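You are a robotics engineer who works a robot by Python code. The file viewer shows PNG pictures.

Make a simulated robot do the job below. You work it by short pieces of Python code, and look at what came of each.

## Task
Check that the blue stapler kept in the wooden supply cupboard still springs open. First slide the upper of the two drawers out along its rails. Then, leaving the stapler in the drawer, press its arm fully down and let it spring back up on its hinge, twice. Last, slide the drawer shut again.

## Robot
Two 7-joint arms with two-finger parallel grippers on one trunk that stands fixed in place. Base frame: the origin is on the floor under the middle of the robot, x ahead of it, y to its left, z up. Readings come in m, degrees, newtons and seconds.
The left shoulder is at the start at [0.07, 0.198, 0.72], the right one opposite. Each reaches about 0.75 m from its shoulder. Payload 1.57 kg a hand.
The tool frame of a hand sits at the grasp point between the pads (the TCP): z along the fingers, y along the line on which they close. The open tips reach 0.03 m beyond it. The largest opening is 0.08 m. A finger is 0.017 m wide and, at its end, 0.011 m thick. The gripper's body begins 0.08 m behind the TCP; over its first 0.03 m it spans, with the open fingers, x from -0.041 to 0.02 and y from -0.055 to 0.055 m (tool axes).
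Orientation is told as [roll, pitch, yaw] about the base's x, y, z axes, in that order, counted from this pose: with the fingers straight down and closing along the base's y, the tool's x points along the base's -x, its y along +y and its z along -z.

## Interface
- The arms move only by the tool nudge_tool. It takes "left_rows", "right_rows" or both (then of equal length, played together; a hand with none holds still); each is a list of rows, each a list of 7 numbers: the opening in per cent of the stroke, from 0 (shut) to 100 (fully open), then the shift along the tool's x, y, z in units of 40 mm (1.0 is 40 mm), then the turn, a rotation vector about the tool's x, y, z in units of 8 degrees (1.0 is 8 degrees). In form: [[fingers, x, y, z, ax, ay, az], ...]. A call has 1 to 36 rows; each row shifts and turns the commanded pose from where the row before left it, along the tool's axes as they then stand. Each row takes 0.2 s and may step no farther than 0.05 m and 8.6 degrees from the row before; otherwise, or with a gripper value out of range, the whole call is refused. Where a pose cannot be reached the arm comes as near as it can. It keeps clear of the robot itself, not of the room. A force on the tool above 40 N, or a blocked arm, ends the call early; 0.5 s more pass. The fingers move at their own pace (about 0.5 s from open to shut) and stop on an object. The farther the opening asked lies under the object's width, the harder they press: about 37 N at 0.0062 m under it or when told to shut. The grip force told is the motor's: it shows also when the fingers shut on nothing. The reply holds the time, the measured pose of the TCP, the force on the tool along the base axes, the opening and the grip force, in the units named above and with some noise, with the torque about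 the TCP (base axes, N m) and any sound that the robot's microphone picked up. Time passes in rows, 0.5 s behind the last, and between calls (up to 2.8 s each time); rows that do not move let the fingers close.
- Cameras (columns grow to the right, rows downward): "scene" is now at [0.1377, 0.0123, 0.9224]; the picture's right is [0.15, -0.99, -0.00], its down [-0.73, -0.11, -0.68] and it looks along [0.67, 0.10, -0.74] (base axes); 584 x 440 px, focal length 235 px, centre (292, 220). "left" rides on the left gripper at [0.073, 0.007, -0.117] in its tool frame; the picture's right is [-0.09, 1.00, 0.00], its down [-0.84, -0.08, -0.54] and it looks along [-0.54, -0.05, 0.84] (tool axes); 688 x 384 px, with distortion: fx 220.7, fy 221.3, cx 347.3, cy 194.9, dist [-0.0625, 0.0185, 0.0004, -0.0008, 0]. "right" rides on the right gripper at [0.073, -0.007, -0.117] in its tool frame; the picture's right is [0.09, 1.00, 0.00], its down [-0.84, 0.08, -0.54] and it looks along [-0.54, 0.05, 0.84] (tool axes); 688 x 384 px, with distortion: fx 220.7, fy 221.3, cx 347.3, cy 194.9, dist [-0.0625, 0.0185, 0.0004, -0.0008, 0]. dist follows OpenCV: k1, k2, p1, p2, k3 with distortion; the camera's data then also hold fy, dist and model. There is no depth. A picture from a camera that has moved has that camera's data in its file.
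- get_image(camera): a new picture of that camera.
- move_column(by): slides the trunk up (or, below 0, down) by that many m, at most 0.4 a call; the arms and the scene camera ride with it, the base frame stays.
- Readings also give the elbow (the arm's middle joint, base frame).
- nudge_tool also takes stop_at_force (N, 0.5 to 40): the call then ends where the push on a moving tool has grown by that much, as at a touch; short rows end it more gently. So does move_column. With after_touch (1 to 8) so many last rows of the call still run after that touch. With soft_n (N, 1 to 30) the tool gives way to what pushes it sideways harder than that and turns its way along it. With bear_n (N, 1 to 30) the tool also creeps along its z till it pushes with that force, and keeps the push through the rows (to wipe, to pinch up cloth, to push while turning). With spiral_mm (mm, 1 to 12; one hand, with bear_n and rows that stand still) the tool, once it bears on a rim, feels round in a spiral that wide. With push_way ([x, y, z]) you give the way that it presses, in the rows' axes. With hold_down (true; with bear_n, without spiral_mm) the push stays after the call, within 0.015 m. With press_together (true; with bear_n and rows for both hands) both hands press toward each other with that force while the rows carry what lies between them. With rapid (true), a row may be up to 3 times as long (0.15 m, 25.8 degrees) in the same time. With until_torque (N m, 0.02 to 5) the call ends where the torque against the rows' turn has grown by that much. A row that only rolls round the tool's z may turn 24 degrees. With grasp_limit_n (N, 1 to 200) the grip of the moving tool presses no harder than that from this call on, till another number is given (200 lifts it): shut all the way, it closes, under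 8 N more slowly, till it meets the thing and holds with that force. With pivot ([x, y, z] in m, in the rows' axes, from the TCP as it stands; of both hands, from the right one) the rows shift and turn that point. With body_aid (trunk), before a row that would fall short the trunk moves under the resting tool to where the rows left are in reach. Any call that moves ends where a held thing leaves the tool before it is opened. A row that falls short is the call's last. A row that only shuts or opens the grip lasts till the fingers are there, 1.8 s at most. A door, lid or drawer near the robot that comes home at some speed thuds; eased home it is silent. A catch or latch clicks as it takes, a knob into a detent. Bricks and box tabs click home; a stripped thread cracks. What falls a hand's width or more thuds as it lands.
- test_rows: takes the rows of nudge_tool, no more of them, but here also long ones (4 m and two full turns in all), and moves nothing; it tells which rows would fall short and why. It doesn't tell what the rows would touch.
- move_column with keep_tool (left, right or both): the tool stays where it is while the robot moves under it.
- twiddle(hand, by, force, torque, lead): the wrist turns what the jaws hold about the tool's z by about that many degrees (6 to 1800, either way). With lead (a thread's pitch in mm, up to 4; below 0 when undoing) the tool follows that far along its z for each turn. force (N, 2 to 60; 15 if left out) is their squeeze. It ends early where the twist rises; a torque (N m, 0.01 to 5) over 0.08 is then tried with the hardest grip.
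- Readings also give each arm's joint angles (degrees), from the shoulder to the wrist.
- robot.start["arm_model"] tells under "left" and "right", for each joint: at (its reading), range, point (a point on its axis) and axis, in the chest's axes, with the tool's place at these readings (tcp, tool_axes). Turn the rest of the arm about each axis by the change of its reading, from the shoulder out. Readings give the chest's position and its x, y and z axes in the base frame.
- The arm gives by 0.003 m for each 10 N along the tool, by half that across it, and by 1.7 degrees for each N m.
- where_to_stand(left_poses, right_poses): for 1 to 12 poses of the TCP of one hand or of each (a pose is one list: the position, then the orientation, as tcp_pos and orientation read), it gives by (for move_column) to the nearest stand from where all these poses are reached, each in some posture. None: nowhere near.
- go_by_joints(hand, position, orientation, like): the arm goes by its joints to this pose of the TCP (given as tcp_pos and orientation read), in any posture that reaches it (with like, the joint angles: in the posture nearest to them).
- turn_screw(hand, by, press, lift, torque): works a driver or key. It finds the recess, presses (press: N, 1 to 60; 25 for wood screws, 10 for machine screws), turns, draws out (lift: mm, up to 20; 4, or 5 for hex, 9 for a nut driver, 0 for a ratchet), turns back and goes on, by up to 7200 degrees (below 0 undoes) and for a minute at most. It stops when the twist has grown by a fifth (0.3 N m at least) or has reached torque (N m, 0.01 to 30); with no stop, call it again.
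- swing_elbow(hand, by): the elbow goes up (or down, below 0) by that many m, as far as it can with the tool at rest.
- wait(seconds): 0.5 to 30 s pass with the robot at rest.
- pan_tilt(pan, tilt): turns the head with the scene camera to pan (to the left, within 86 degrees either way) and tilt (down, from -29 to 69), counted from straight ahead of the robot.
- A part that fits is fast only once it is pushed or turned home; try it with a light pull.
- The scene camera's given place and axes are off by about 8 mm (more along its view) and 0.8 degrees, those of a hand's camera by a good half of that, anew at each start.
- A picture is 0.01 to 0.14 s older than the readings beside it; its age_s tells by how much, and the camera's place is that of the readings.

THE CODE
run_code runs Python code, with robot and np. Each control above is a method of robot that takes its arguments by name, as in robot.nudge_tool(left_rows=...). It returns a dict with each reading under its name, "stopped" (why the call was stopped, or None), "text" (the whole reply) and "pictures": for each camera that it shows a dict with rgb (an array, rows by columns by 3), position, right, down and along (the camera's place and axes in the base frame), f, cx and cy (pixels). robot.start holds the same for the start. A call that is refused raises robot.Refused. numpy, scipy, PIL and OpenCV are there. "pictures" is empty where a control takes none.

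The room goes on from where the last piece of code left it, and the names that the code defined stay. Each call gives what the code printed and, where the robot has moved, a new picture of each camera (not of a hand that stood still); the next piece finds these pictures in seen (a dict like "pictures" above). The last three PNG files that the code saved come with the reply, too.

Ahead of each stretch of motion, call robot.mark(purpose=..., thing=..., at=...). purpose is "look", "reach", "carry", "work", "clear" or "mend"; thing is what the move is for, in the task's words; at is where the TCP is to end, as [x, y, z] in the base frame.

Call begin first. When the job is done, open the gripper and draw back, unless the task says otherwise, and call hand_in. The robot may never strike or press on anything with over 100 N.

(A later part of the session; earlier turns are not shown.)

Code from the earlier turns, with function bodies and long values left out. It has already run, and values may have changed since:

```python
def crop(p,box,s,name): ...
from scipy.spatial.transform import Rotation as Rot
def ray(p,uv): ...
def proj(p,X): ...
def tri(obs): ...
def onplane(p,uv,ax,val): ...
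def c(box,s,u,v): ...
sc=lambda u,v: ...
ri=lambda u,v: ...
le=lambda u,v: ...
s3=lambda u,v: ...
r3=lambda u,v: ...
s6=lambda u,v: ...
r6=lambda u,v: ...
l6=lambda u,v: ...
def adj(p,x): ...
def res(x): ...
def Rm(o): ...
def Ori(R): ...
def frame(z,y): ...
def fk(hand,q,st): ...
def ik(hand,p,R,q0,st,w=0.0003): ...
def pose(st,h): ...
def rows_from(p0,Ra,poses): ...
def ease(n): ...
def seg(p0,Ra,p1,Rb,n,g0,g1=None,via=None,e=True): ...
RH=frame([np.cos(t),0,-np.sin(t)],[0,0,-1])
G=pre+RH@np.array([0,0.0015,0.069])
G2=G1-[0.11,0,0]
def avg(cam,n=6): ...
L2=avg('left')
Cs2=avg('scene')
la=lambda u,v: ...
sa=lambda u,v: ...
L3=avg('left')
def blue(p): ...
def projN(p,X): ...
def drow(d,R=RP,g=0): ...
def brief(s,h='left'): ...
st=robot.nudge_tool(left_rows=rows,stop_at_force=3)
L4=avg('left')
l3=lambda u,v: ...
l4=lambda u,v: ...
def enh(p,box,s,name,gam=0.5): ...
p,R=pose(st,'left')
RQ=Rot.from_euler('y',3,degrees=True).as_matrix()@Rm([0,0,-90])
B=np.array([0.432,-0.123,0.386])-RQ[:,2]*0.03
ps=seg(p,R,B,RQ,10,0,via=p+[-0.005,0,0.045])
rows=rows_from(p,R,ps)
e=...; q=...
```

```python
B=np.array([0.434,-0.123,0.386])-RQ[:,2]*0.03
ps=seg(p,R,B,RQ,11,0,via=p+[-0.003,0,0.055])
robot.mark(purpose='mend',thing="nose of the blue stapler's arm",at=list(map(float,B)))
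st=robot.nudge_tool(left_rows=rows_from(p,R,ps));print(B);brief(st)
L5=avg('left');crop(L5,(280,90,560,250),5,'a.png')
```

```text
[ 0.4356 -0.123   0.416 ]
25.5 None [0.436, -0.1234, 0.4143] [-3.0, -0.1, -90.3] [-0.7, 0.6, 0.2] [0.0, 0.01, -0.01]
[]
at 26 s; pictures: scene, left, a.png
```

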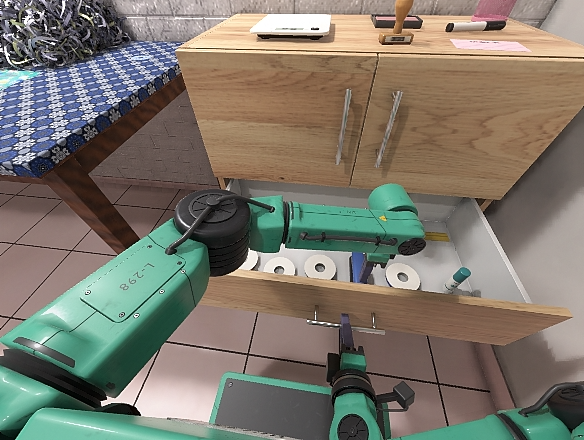

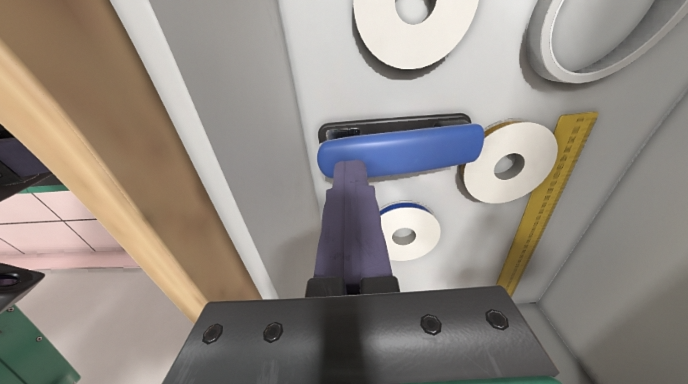

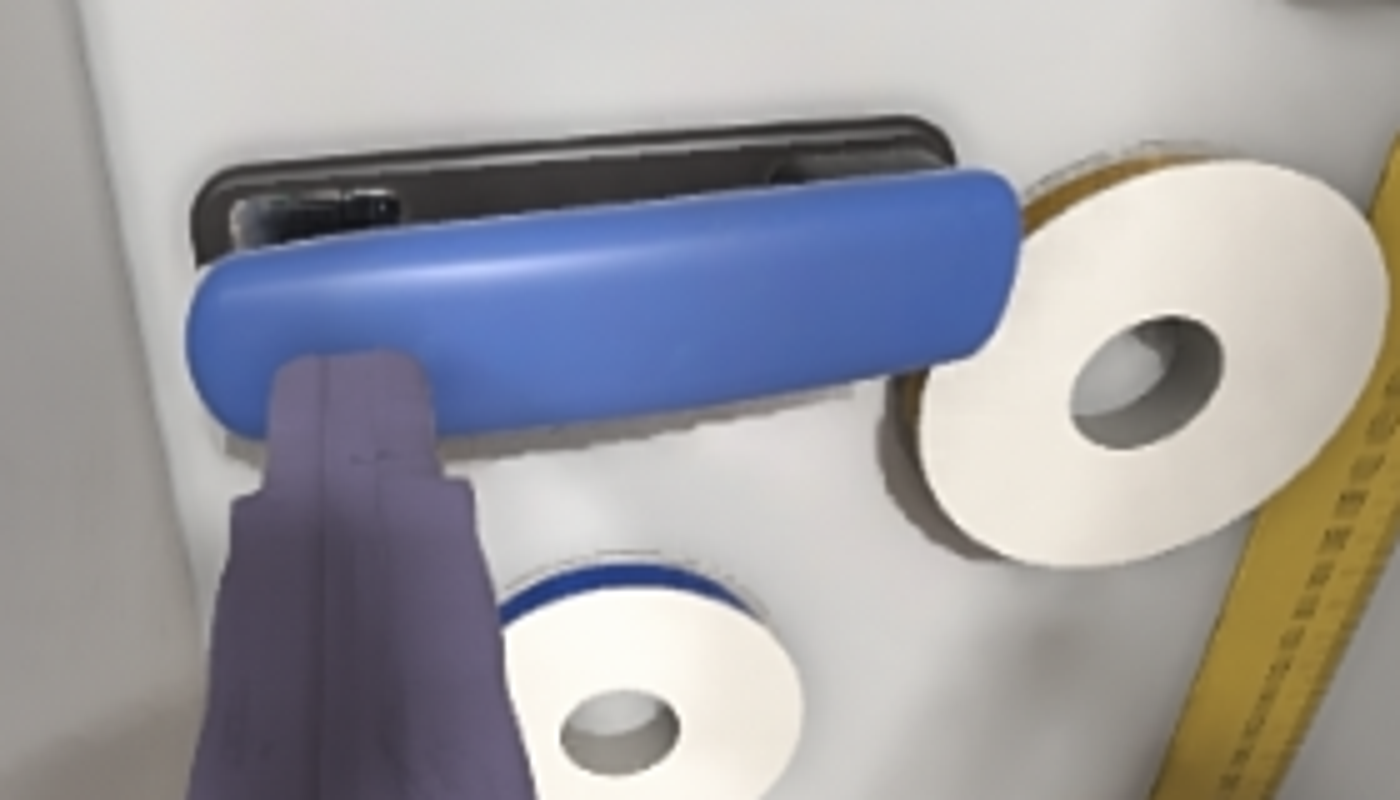

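```python
robot.mark(purpose='work',thing="blue stapler's arm",at=[0.4356,-0.1225,0.378])
rows=[drow([0,0.0004,-0.004],RQ)]*2+[drow([0,0,-0.0025],RQ)]*16
st=robot.nudge_tool(left_rows=rows,stop_at_force=18);brief(st)
L6=avg('left',3);crop(L6,(280,90,560,250),5,'a.png')
```

```text
29.4 stopped in row 17 (left hand): the force on the tool changed by as much as was asked; the commanded pose now lies on the row's line, as far along as the tool got [0.4338, -0.1225, 0.3825] [-2.9, -0.1, -90.4] [-1.3, 0.4, 5.8] [-0.03, 0.01, -0.02]
['heard: thud', "stopped in row 17 (left hand): the force on the tool changed by as much as was asked; the commanded pose now lies on the row's line, as far along as the tool got"]
at 29 s; pictures: scene, left, a.png
```

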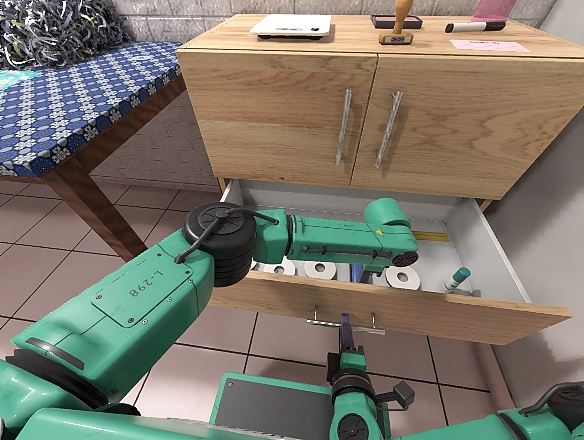

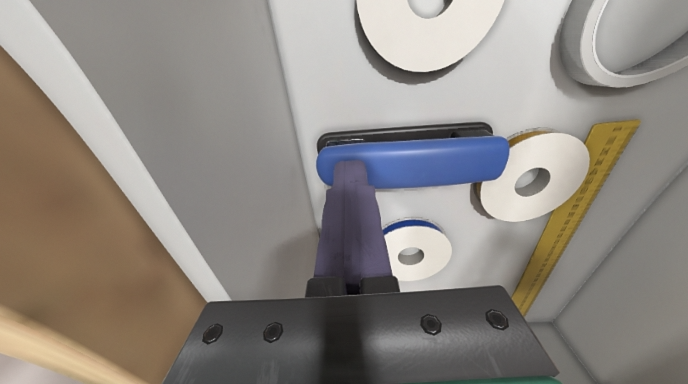

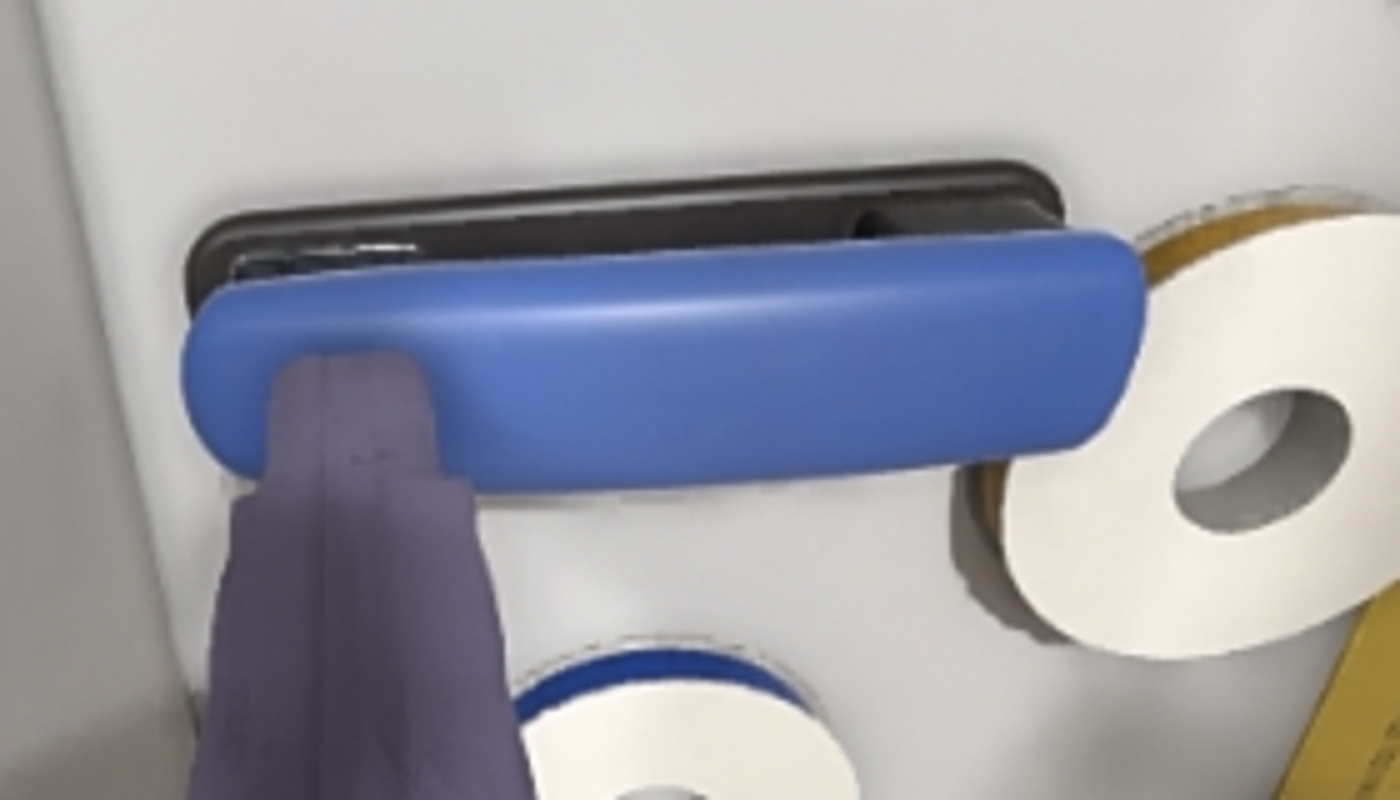

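```python
robot.mark(purpose='work',thing="blue stapler's arm",at=[0.434,-0.1225,0.380])
rows=[drow([0,0,-0.002],RQ)]*3+[drow([0,0,0],RQ)]*2
st=robot.nudge_tool(left_rows=rows);brief(st);print(st['right_ft_force'],st['right_tcp_pos'])
L7=avg('left',2);crop(L7,(280,90,560,250),5,'a.png')
```

```text
30.4 None [0.4338, -0.1238, 0.3819] [-2.9, -0.2, -90.4] [-5.7, 0.6, 16.4] [0.0, 0.03, -0.01]
[]
[0.8, 0.1, 1.3] [0.3094, -0.0796, 0.3842]
at 30 s; pictures: scene, a.png
```

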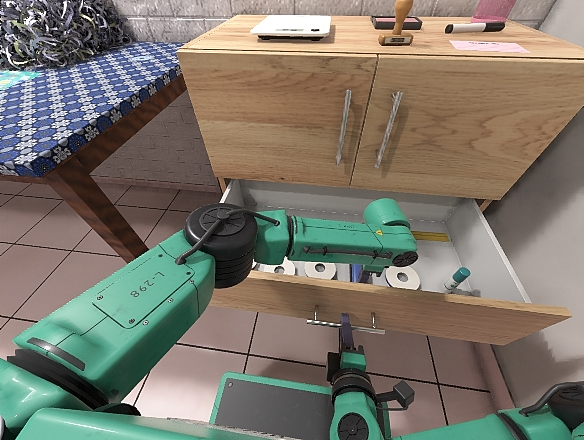

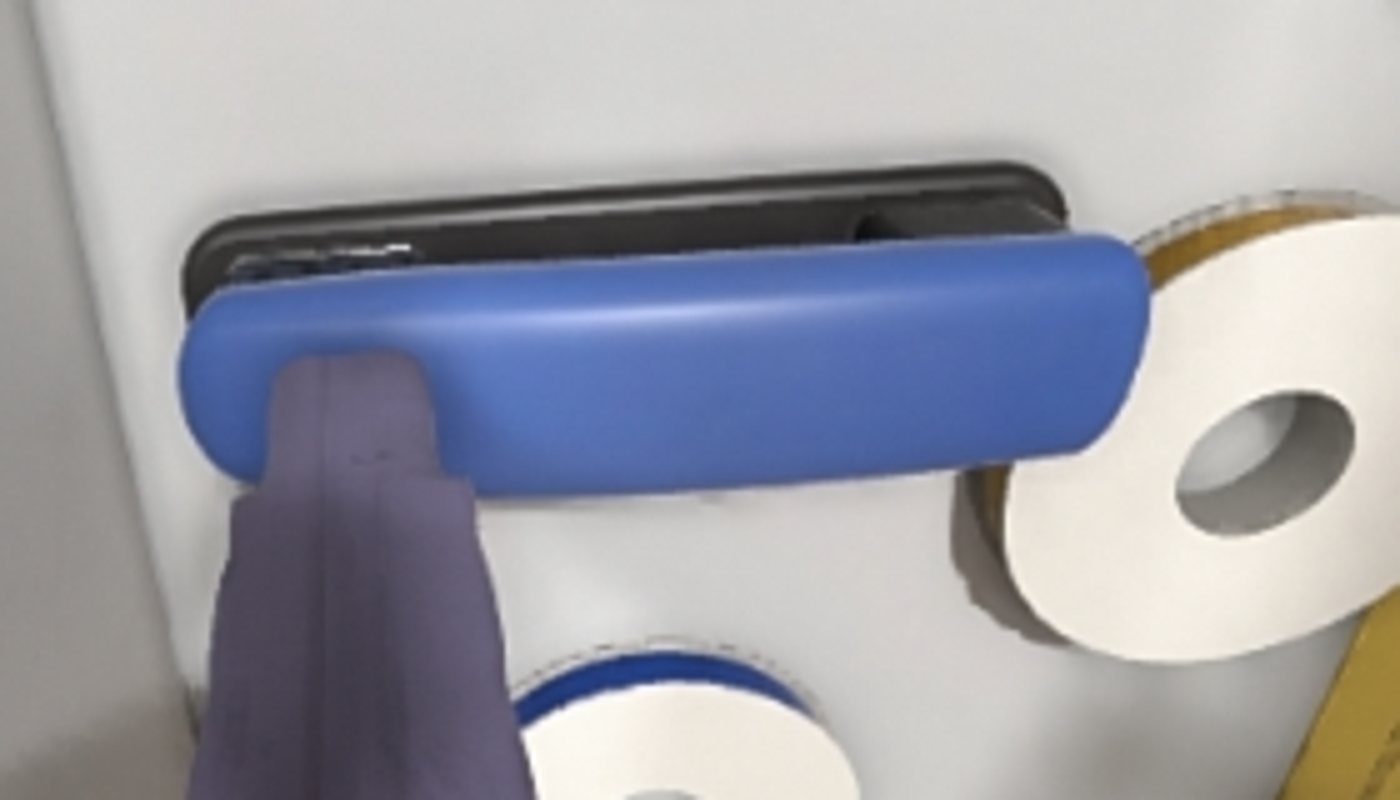

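```python
robot.mark(purpose='work',thing="blue stapler's arm",at=[0.4356,-0.123,0.414])
e=np.diff(np.r_[0,ease(6)])
st=robot.nudge_tool(left_rows=[drow([0,0,0.040*k],RQ) for k in e]);brief(st)
L8=avg('left',2);crop(L8,(280,90,560,250),5,'a.png')
```

```text
32.0 None [0.4357, -0.1211, 0.4139] [-2.9, 0.0, -90.3] [0.5, 0.0, -0.1] [-0.03, -0.01, 0.02]
[]
at 32 s; pictures: scene, left, a.png
```

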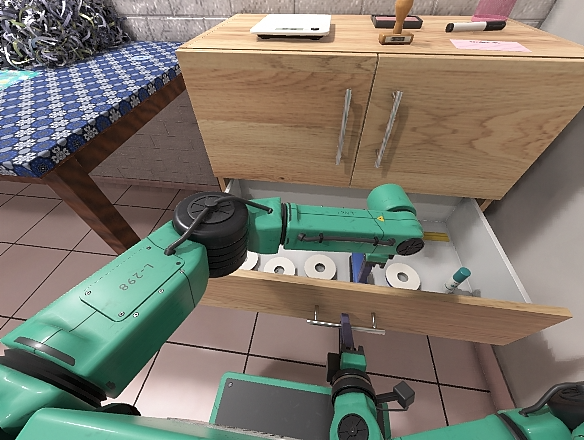

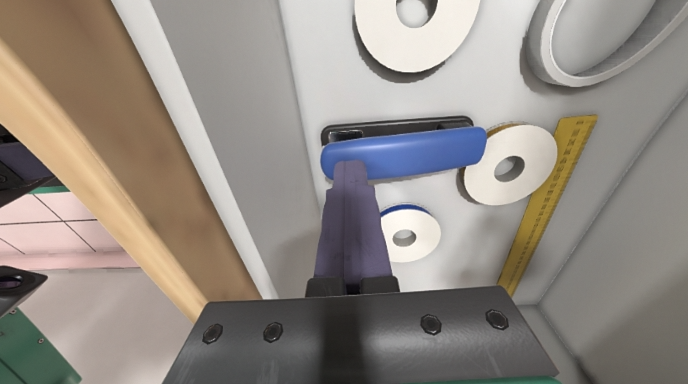

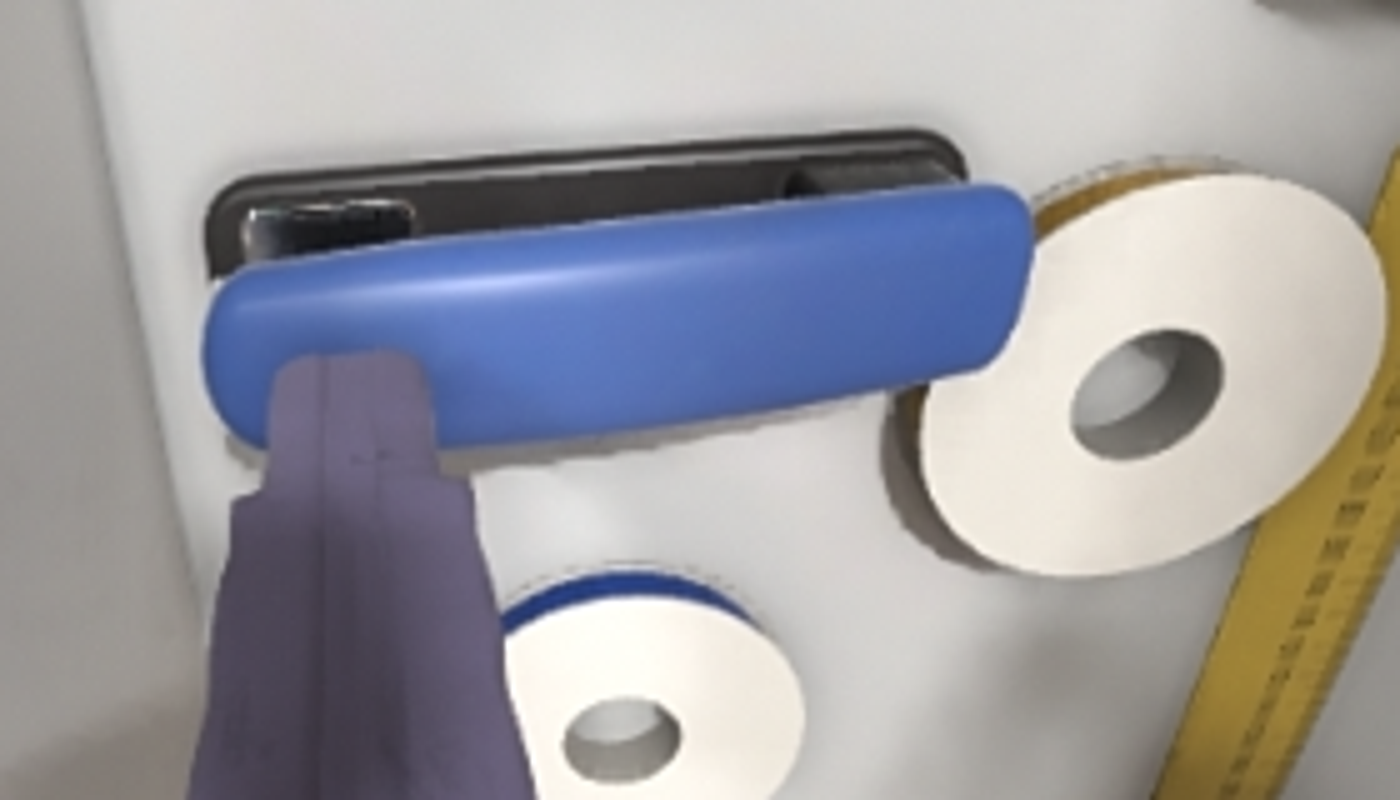

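```python
robot.mark(purpose='work',thing="blue stapler's arm",at=[0.435,-0.1225,0.382])
steps=[.004,.005,.005,.005,.004,.004,.003,.003,.0025,.002,.002]
st=robot.nudge_tool(left_rows=[drow([0,-0.0005 if i<2 else 0,-s],RQ) for i,s in enumerate(steps)]+[drow([0,0,0],RQ)]*2);brief(st)
L9=avg('left',2);crop(L9,(280,90,560,250),5,'a.png')
```

```text
34.7 None [0.4333, -0.1233, 0.3808] [-3.0, 0.1, -90.4] [-5.5, 1.4, 16.9] [0.02, 0.08, 0.03]
['heard: thud']
at 35 s; pictures: scene, left, a.png
```

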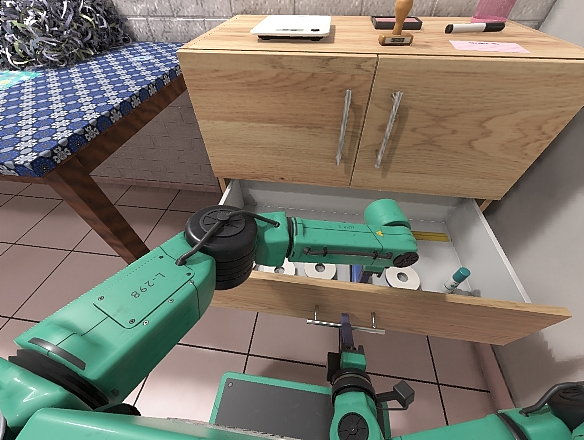

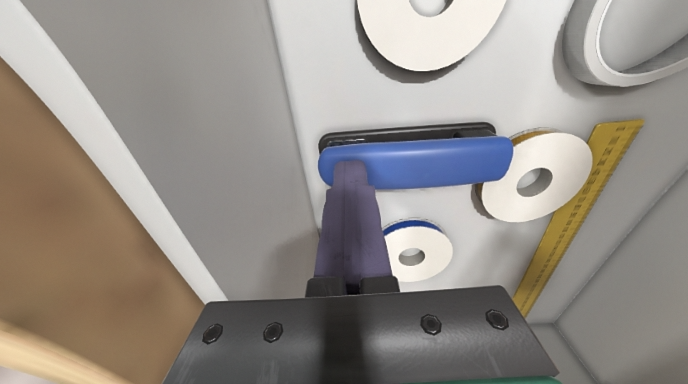

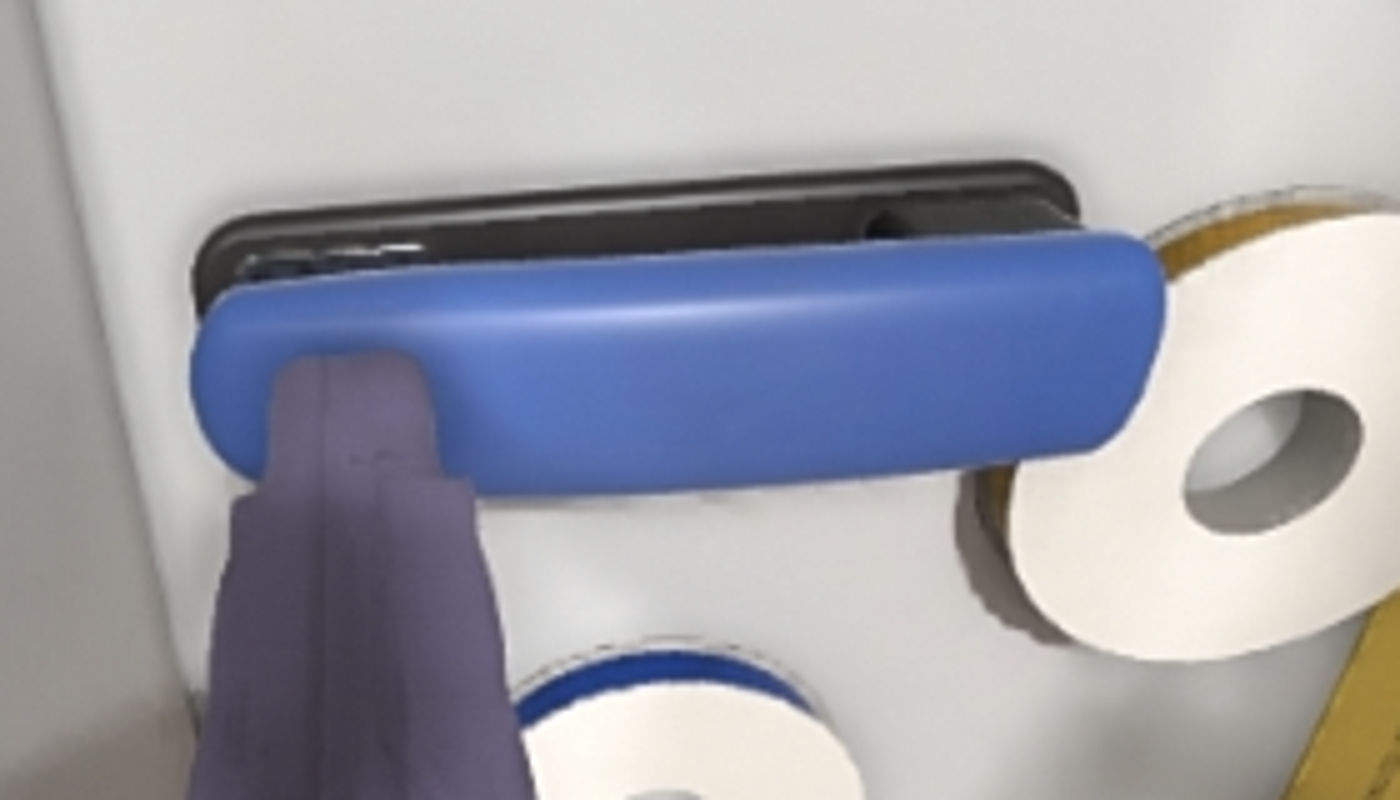

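```python
c0=np.array([0.4356,-0.1225,0.374]);c1=c0+[0,0,0.045]
E=np.array([0.435,0.03,0.60])
ps=[(0,c0+[0,0,z],RQ) for z in (0.005,0.012,0.021,0.032,0.045)]
p2=seg(c1,RQ,E,RQ,11,0,via=c1+[0.005,0,0.17])
ps+=[(100 if p[2]>0.54 else 0,p,R) for g_,p,R in p2]
rows=rows_from(c0,RQ,ps)
r=robot.test_rows(left_rows=rows);print(r['text'])
if 'every row' in r['text']:
    robot.mark(purpose='clear',thing="blue stapler",at=list(map(float,E)))
    st=robot.nudge_tool(left_rows=rows);print(st['text'])
    L10=avg('left',3);u,v=proj(L10,[0.48,-0.123,0.34]).astype(int);crop(L10,(u-70,v-40,u+70,v+40),9,'a.png')
```

```text
every row is in reach
clock: 38.4
left_tcp_pos: [0.4349, 0.0282, 0.6003]
left_orientation: [-2.9, -0.2, -90.1]
left_ft_force: [-0.2, 0.4, 0.1]
left_torque: [0.0, 0.0, -0.01]
left_opening: 0.08
left_finger_force: 0.0
left_joint angles: [97.0, 26.6, -80.5, 103.3, 101.9, -101.2, -11.6]
left_elbow: [0.3035, 0.2853, 0.7563]
right_tcp_pos: [0.3096, -0.0797, 0.3842]
right_orientation: [-59.8, -0.1, 90.1]
right_ft_force: [-0.3, 0.8, 3.4]
right_torque: [0.04, 0.0, 0.01]
right_opening: 0.0115
right_finger_force: 37.0
right_joint angles: [36.4, 44.5, -120.6, 125.5, -42.5, -95.3, 24.4]
right_elbow: [0.1751, -0.3589, 0.5562]
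left joints allow a turn about the tool's z of: [160.0, -210.0]
trunk travel left (down, up): [-0.297, 0.643]
chest position: [0.0011, 0.0007, 0.725]
chest axes: [[1.0, 0.0, -0.0018], [0.0, 1.0, 0.0003], [0.0018, -0.0003, 1.0]]
head pan, tilt: [8.4, 47.4]
at 38 s; pictures: scene, left, a.png
```

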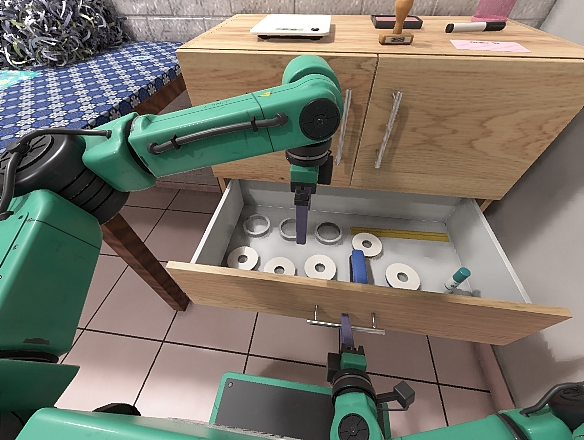

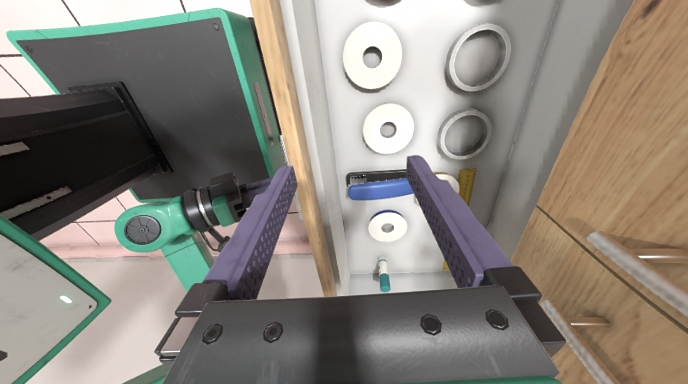

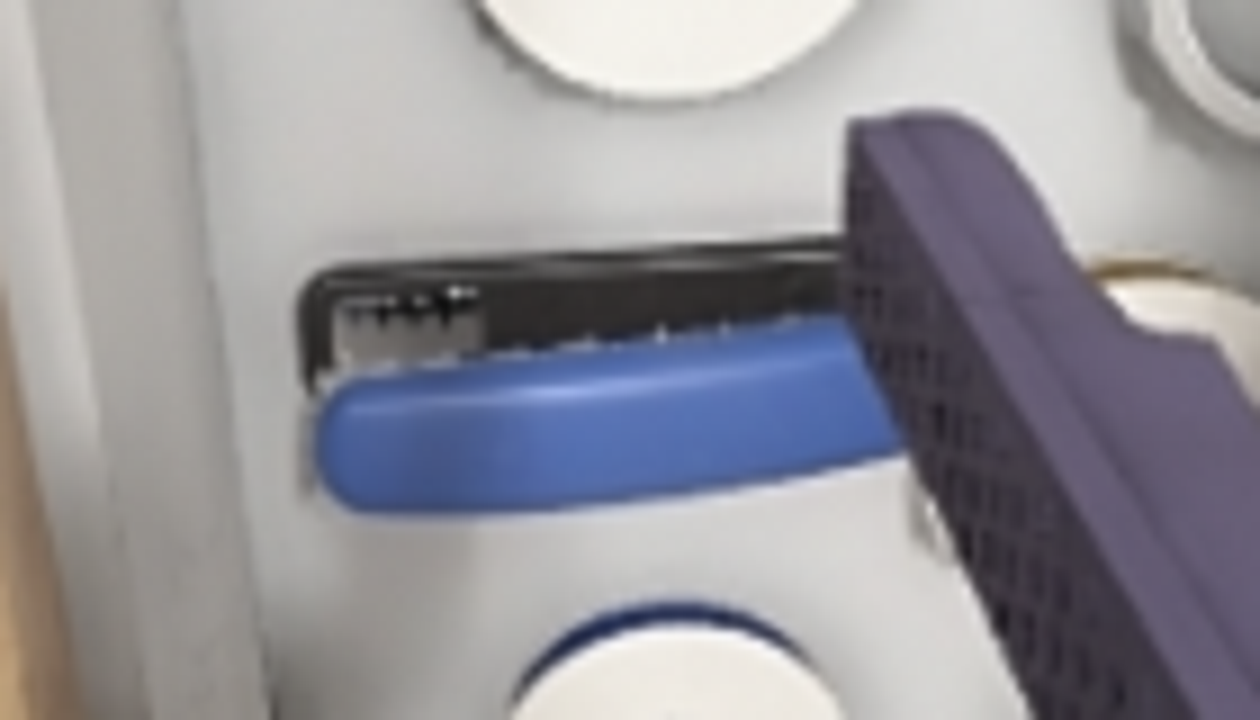

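```python
G3=G-[0.014,0,0]
rows=rows_from(G2,RH,seg(G2,RH,G3,RH,24,0))
last=[drow([0.002,0,0],RH)]*10
r=robot.test_rows(right_rows=rows+last);print(r['text'])
if 'every row' in r['text']:
    robot.mark(purpose='work',thing='upper drawer',at=list(map(float,G)))
    st=robot.nudge_tool(right_rows=rows,soft_n=8);brief(st,'right')
    if st['stopped'] is None:
        st=robot.nudge_tool(right_rows=last,stop_at_force=8);brief(st,'right')
    L11=avg('left',2);crop(L11,(0,0,688,384),2,'a.png')
```

```text
every row is in reach
43.7 None [0.6056, -0.0797, 0.3837] [-59.9, 0.1, 90.0] [4.9, 0.1, 4.8] [-0.07, 0.04, -0.1]
[]
46.0 stopped in row 9 (right hand): the force on the tool changed by as much as was asked; the commanded pose now lies on the row's line, as far along as the tool got [0.6171, -0.0797, 0.3838] [-59.9, 0.0, 90.1] [-2.1, 0.0, 3.0] [-0.01, -0.05, -0.06]
['heard: click', "stopped in row 9 (right hand): the force on the tool changed by as much as was asked; the commanded pose now lies on the row's line, as far along as the tool got"]
at 46 s; pictures: scene, right, a.png
```

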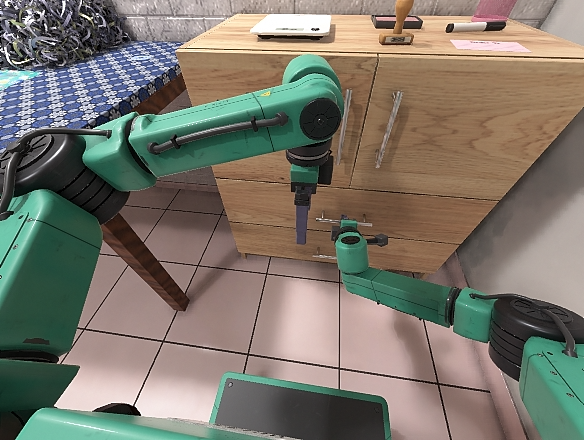

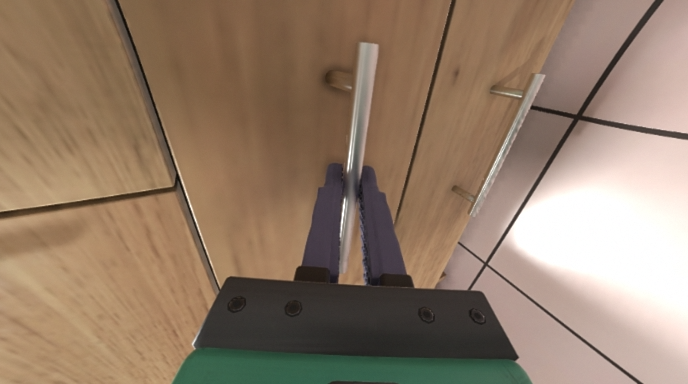

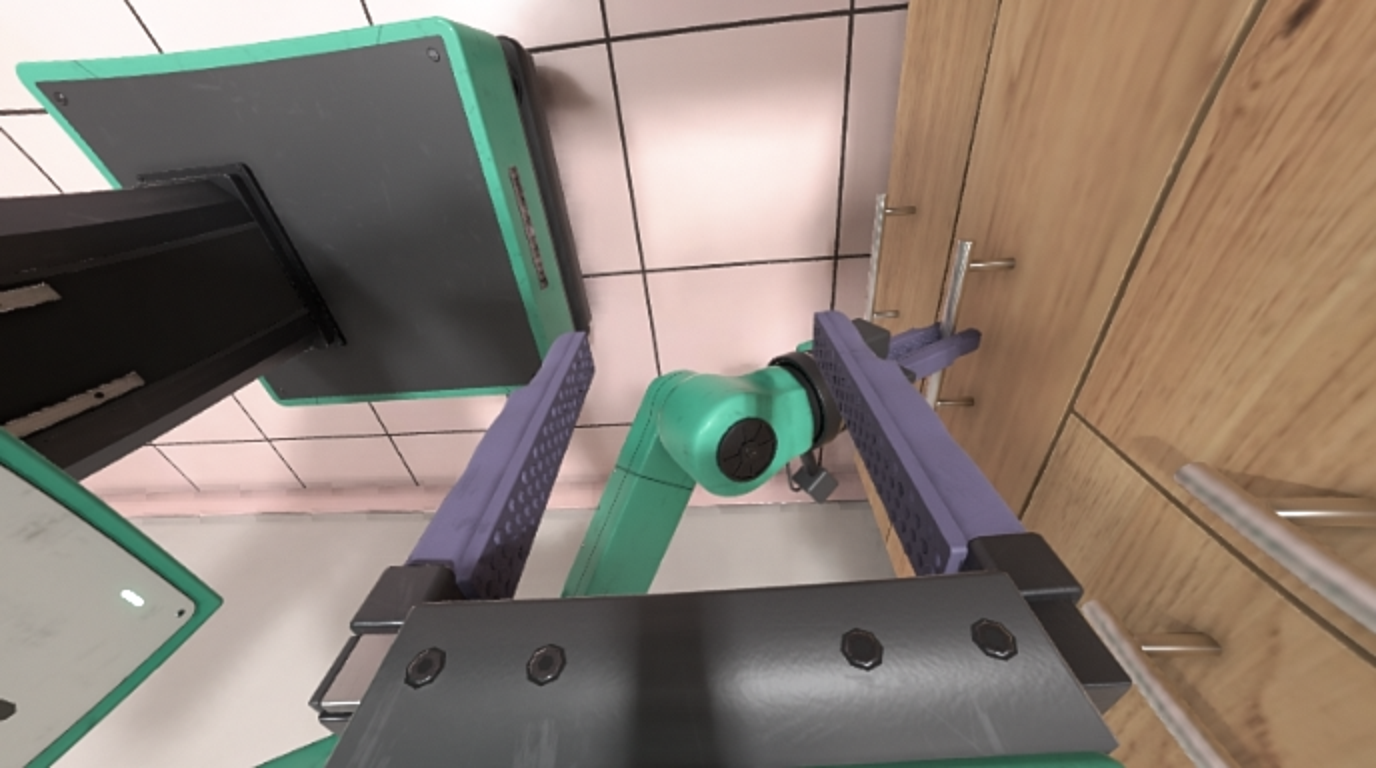

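```python
F=np.array([0.48,-0.14,0.44])
p2=seg(G,RH,F,RH,8,42,via=G-RH[:,2]*0.10)
ps=[(42,G,RH)]+[(100 if p[0]<0.575 else 42,p,R) for g_,p,R in p2]
rows=rows_from(G,RH,ps)
r=robot.test_rows(right_rows=rows);print(r['text'])
if 'every row' in r['text']:
    robot.mark(purpose='clear',thing='handle of the upper drawer',at=list(map(float,F)))
    st=robot.nudge_tool(right_rows=rows);print(st['text'])
    L12=avg('left',2);crop(L12,(0,0,688,384),2,'a.png')
```

```text
every row is in reach
clock: 48.8
left_tcp_pos: [0.4348, 0.0278, 0.6004]
left_orientation: [-2.9, -0.1, -90.3]
left_ft_force: [-1.0, -0.6, -0.3]
left_torque: [0.0, 0.01, 0.0]
left_opening: 0.08
left_finger_force: 0.1
left_joint angles: [97.1, 26.5, -80.4, 103.2, 102.0, -101.3, -11.5]
left_elbow: [0.3043, 0.2831, 0.7588]
right_tcp_pos: [0.4819, -0.1423, 0.4412]
right_orientation: [-59.7, -0.1, 90.3]
right_ft_force: [0.2, -0.2, -0.4]
right_torque: [0.0, -0.03, -0.01]
right_opening: 0.0799
right_finger_force: 0.0
right_joint angles: [49.8, 59.2, -98.5, 123.7, -18.8, -66.4, 12.1]
right_elbow: [0.1809, -0.4001, 0.6213]
right joints allow a turn about the tool's z of: [240.0, -210.0]
trunk travel left (down, up): [-0.297, 0.643]
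chest position: [0.0015, -0.0009, 0.7221]
chest axes: [[1.0, 0.0, -0.0024], [0.0, 1.0, 0.0006], [0.0024, -0.0006, 1.0]]
head pan, tilt: [8.4, 47.4]
at 49 s; pictures: scene, right, a.png
```

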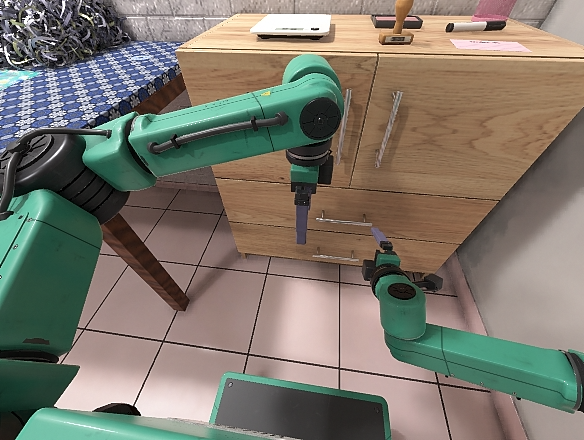

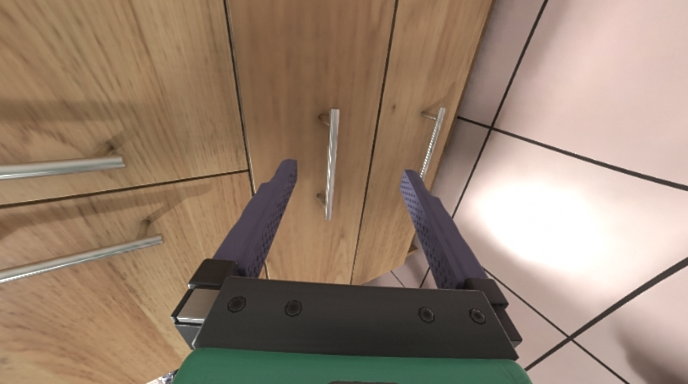

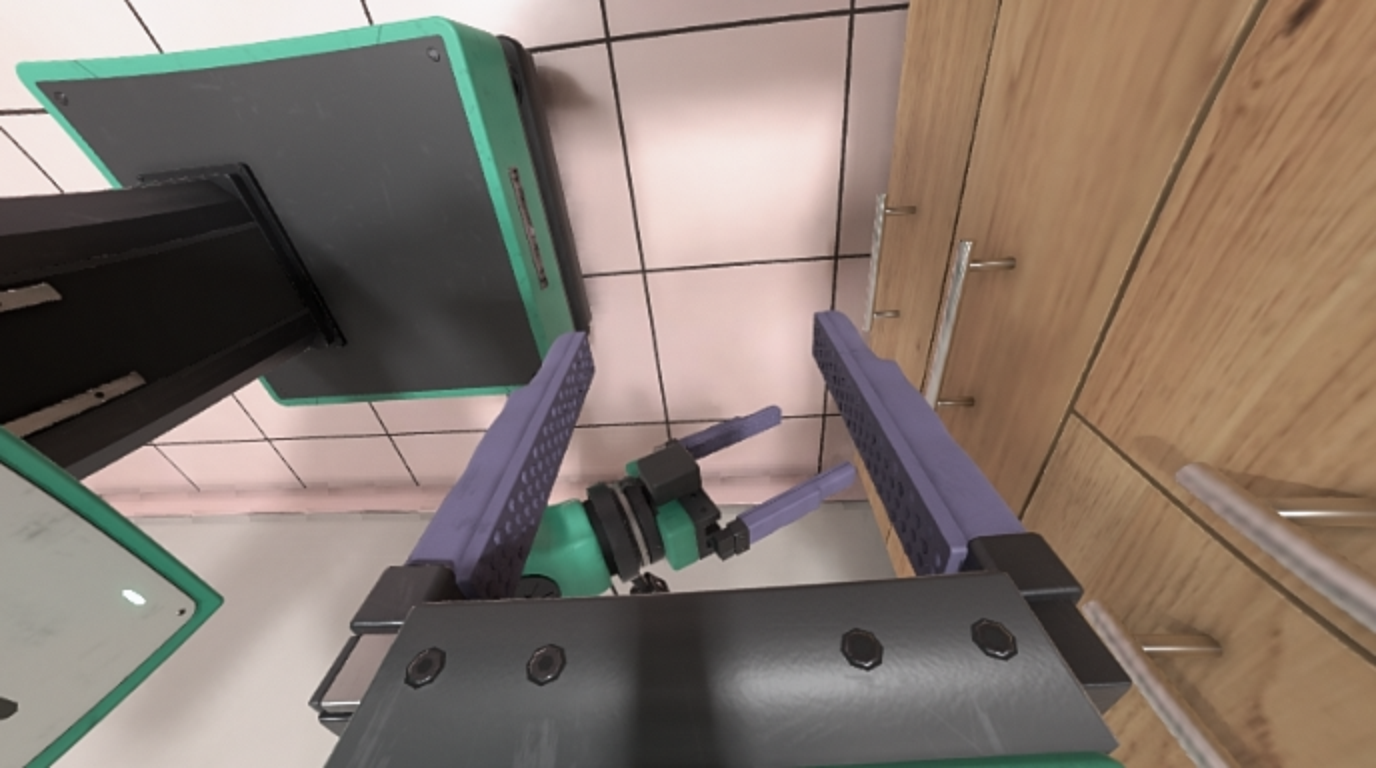

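Request:
hand_in()

```text
Handed in.
```

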